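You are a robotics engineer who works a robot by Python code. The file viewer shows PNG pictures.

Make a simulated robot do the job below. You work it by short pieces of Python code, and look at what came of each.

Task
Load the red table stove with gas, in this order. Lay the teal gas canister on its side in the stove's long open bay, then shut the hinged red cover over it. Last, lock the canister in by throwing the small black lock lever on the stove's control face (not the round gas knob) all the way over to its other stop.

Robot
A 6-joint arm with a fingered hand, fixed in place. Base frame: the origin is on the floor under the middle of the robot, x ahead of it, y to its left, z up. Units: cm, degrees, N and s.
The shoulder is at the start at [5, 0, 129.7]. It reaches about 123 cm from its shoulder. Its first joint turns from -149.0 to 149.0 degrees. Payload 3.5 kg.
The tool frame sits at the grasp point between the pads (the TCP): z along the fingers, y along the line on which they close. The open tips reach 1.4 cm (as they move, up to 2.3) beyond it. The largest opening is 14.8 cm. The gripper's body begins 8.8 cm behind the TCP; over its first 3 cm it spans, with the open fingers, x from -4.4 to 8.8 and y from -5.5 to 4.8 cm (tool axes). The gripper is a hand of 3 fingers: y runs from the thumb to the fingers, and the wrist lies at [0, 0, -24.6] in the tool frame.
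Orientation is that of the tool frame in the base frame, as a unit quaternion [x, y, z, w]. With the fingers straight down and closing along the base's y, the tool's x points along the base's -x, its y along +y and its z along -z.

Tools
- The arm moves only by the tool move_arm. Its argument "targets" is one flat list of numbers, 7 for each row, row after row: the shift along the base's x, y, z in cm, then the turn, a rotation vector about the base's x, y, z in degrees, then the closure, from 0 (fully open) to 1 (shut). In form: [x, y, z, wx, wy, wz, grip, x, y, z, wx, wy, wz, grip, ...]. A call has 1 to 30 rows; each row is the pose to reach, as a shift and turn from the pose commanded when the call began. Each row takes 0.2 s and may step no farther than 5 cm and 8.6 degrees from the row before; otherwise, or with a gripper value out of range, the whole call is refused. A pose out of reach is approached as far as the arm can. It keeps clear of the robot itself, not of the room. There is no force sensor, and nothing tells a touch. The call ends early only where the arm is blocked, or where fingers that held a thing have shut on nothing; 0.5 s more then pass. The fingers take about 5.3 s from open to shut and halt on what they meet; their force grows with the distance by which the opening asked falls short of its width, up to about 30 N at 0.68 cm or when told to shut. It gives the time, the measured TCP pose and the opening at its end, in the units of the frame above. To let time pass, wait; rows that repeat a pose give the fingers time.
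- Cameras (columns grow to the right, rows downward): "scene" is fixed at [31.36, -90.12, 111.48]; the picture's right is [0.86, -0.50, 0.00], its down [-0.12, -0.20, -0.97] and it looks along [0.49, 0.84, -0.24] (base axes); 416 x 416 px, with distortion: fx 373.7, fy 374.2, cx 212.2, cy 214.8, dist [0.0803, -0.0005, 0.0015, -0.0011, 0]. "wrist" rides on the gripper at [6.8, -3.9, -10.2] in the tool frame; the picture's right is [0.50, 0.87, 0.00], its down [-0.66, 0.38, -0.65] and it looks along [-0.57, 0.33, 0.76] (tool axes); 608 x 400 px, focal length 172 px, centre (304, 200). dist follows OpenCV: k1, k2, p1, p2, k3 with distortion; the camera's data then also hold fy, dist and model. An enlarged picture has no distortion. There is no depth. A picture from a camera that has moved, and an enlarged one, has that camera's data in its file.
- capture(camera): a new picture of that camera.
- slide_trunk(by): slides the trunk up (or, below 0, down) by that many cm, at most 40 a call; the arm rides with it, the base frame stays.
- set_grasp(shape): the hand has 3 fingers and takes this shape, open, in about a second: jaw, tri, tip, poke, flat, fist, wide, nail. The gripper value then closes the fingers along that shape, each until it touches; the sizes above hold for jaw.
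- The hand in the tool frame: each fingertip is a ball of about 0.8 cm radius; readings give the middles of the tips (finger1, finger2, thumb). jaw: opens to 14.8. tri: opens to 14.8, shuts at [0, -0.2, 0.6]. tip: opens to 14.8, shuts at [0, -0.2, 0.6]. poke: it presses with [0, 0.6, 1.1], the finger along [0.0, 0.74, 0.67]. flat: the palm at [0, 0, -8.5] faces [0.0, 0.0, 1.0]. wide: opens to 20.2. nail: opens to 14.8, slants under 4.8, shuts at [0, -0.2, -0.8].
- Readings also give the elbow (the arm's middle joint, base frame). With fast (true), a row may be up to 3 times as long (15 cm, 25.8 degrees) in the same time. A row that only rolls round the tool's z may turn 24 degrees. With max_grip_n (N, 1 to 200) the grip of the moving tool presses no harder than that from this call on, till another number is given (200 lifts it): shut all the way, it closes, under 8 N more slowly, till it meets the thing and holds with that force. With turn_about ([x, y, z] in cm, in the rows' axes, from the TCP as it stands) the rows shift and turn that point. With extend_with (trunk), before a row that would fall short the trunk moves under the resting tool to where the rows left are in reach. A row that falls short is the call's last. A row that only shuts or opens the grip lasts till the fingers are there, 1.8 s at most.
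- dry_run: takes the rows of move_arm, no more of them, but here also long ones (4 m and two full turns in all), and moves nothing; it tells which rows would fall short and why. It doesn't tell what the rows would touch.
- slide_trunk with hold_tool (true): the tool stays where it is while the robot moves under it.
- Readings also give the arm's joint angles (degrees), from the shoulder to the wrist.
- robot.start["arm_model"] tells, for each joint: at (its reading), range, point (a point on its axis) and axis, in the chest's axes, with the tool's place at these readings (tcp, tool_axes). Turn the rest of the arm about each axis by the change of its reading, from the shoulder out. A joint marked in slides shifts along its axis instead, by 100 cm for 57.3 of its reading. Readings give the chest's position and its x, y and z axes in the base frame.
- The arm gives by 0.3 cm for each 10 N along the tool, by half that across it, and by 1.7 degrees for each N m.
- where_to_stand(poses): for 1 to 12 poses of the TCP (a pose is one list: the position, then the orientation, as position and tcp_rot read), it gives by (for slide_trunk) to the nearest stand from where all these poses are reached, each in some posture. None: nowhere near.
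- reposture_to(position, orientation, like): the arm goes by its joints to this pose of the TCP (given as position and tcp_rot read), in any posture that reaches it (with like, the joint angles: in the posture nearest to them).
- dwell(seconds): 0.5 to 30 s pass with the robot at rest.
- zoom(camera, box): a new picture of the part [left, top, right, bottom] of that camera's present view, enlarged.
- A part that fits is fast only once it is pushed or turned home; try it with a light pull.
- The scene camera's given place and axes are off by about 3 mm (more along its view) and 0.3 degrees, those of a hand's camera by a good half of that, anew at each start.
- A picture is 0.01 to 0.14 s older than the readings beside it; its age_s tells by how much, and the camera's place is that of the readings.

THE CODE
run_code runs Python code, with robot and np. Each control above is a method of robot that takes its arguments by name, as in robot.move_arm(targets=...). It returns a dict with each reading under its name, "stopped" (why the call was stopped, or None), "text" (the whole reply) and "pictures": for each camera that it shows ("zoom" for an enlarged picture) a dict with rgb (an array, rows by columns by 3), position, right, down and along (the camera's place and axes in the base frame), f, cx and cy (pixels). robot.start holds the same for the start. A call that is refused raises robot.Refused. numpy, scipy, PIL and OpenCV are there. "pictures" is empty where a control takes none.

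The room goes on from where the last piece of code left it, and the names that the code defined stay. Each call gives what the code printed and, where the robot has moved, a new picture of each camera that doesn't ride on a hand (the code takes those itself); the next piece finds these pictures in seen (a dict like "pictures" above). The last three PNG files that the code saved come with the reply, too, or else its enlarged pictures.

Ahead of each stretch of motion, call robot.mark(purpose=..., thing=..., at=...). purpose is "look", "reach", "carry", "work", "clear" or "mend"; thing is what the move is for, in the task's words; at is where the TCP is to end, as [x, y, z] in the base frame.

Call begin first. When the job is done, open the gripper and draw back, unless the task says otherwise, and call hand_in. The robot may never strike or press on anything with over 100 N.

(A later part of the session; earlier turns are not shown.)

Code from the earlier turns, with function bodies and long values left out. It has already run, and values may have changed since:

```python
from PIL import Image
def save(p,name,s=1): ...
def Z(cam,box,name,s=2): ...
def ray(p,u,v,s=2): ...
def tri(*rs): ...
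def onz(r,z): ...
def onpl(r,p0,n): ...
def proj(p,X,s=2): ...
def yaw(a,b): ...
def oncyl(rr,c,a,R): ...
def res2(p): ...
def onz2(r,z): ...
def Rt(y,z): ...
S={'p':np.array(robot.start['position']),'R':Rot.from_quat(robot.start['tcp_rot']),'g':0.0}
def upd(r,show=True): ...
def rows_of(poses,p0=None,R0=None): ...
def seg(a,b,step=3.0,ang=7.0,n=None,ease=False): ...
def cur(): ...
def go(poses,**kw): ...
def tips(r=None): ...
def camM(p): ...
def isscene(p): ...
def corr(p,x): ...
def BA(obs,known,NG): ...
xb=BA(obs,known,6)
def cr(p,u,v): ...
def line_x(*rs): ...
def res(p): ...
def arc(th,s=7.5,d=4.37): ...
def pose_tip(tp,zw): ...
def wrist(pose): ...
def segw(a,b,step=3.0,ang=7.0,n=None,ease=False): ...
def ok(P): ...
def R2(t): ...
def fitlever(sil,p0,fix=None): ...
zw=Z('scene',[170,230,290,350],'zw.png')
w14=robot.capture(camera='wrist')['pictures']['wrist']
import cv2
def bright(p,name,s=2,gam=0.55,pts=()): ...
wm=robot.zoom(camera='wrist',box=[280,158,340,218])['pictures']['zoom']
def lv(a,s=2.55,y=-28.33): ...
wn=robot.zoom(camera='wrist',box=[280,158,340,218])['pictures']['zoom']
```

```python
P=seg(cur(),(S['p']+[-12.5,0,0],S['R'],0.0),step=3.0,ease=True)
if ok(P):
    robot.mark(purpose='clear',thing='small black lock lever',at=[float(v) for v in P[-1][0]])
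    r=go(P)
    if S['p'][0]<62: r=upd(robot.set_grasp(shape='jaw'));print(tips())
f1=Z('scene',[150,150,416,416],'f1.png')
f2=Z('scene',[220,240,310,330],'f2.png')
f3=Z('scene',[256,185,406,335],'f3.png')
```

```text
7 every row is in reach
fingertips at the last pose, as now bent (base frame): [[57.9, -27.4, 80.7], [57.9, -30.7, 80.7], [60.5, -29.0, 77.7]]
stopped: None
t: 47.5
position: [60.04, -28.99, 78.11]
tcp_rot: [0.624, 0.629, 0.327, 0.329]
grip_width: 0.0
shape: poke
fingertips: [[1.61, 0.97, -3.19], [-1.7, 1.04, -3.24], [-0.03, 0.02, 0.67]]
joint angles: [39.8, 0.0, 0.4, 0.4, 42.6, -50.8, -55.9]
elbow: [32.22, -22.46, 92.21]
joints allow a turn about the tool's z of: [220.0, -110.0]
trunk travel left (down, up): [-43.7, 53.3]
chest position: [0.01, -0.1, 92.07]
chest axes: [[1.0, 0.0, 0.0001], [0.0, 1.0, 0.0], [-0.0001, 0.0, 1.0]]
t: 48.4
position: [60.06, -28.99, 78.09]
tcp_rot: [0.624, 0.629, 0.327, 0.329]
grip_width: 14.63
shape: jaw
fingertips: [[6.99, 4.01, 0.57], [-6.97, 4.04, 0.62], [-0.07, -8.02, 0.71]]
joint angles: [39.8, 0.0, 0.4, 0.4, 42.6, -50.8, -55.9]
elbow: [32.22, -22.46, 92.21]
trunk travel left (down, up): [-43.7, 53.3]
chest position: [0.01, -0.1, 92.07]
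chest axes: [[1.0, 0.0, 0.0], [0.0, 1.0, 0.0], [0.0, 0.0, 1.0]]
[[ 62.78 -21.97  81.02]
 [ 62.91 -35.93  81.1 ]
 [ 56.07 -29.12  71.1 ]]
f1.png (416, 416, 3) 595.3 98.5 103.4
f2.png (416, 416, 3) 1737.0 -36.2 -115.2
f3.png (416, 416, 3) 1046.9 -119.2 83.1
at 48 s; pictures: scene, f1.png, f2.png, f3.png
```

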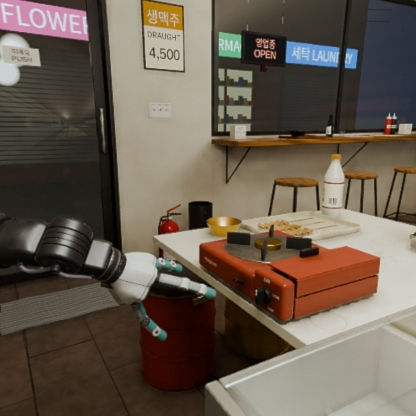

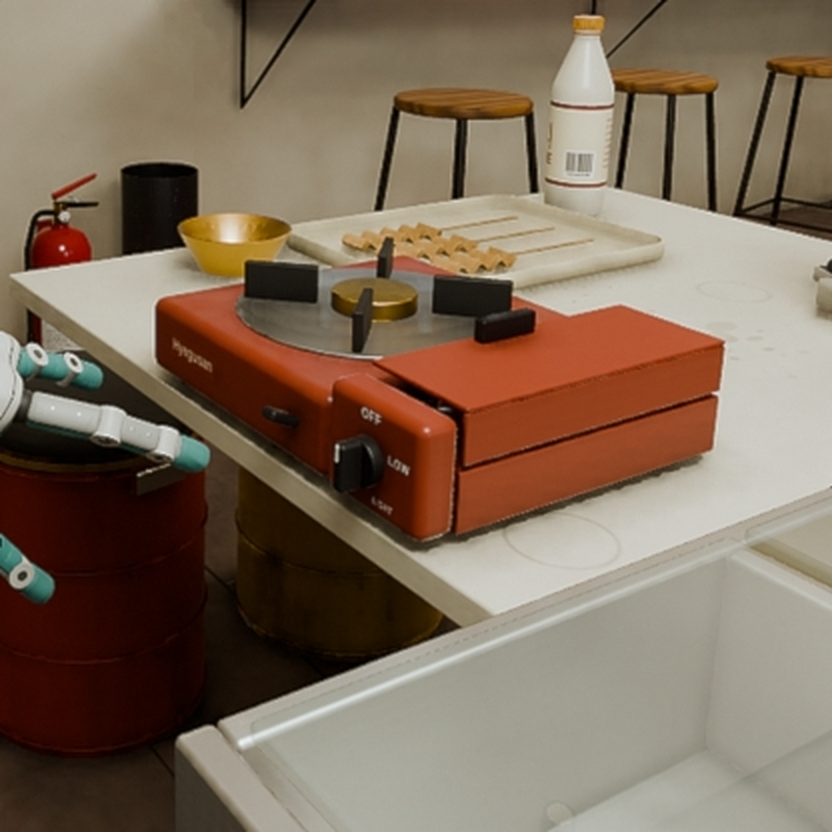

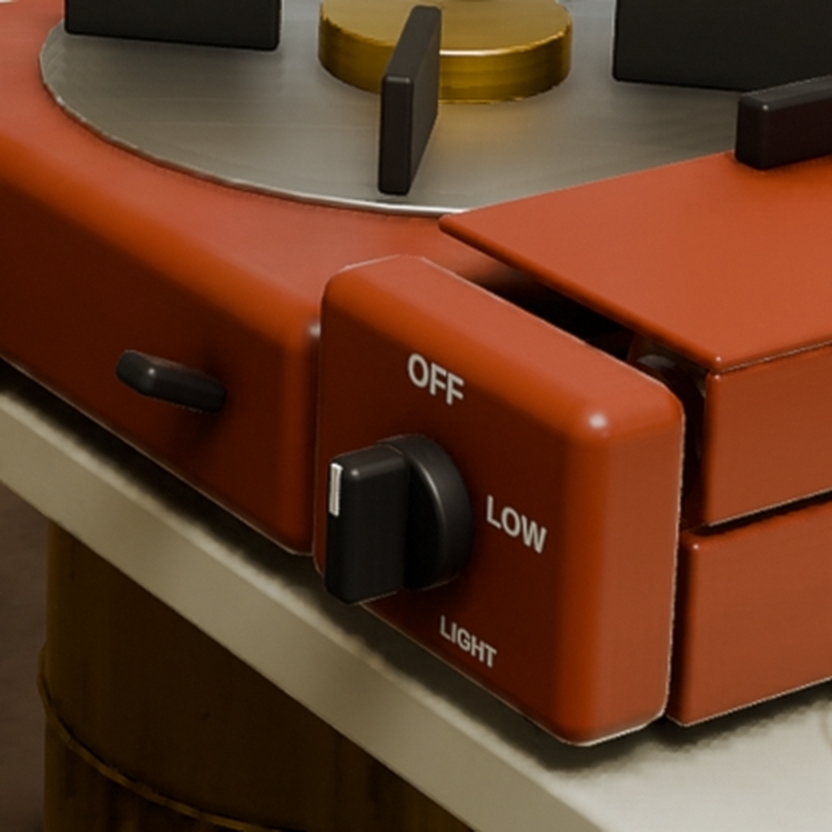

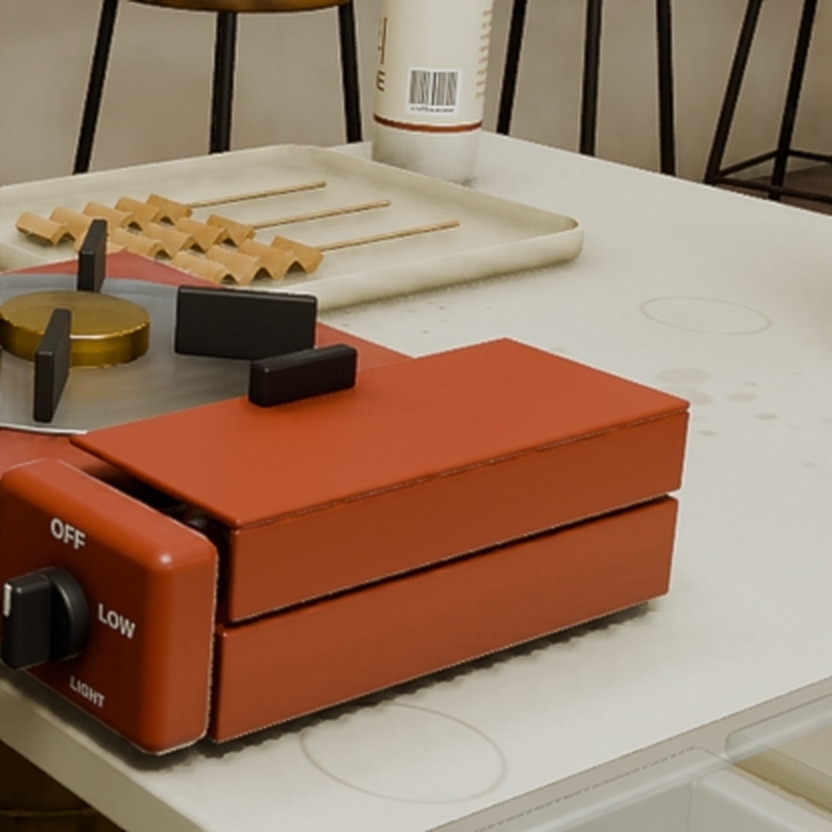

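```python
f4=robot.zoom(camera='scene',box=[222,270,256,304])['pictures']['zoom']
bright(f4,'f4.png',gam=0.7,pts=proj(corr(f4,xb),[lv(a,2.55,-29.0) for a in (-25,0,25)]))
f5=robot.capture(camera='wrist')['pictures']['wrist'];bright(f5,'f5.png',gam=0.7)
```

```text
at 48 s; pictures: f4.png, f5.png
```

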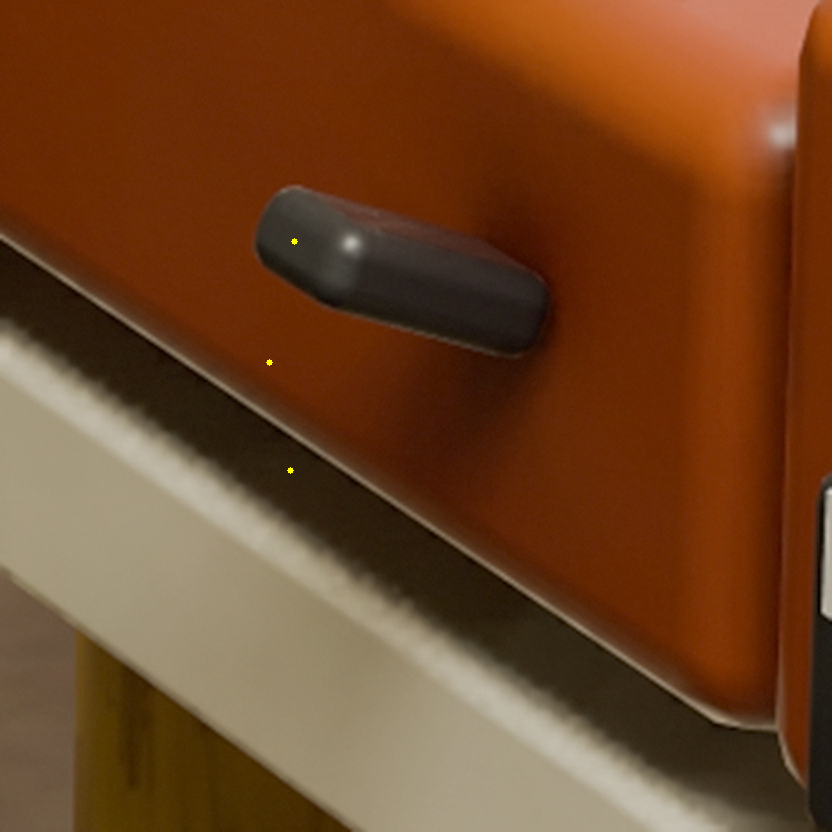

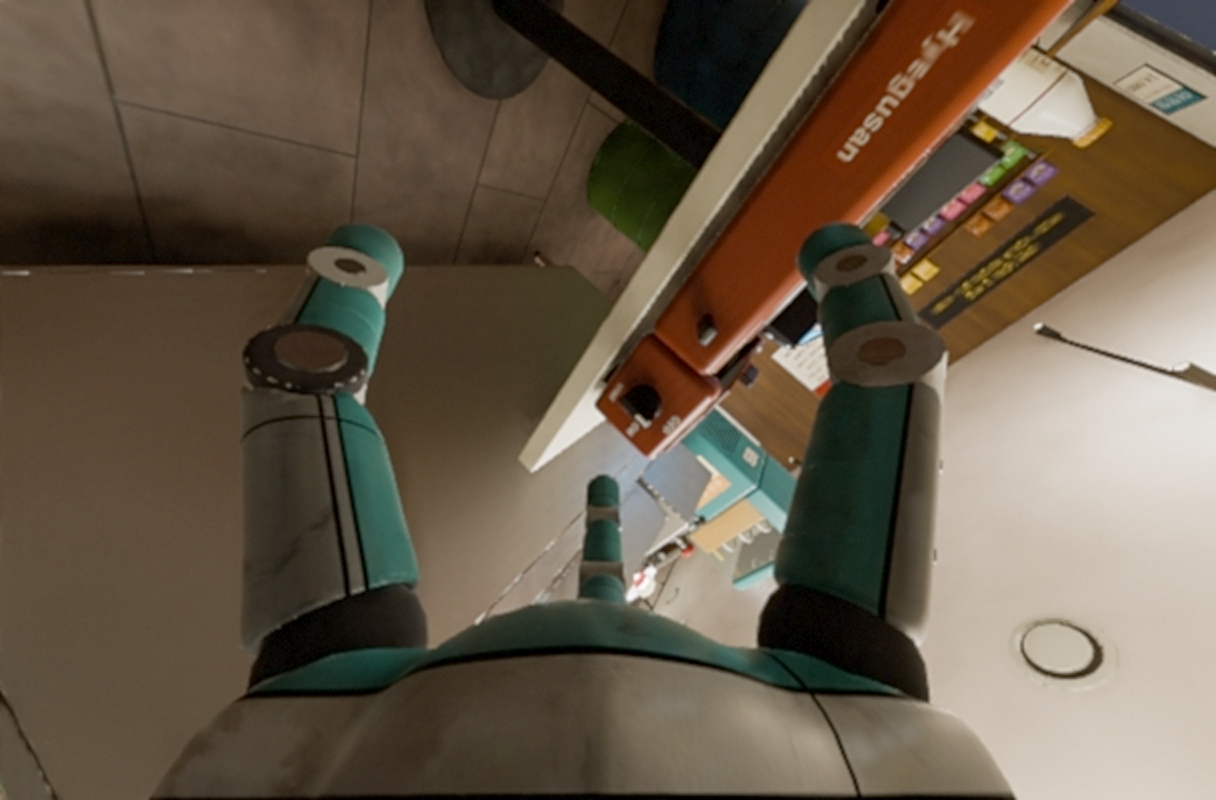

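Request:
hand_in()

```text
Handed in.
```

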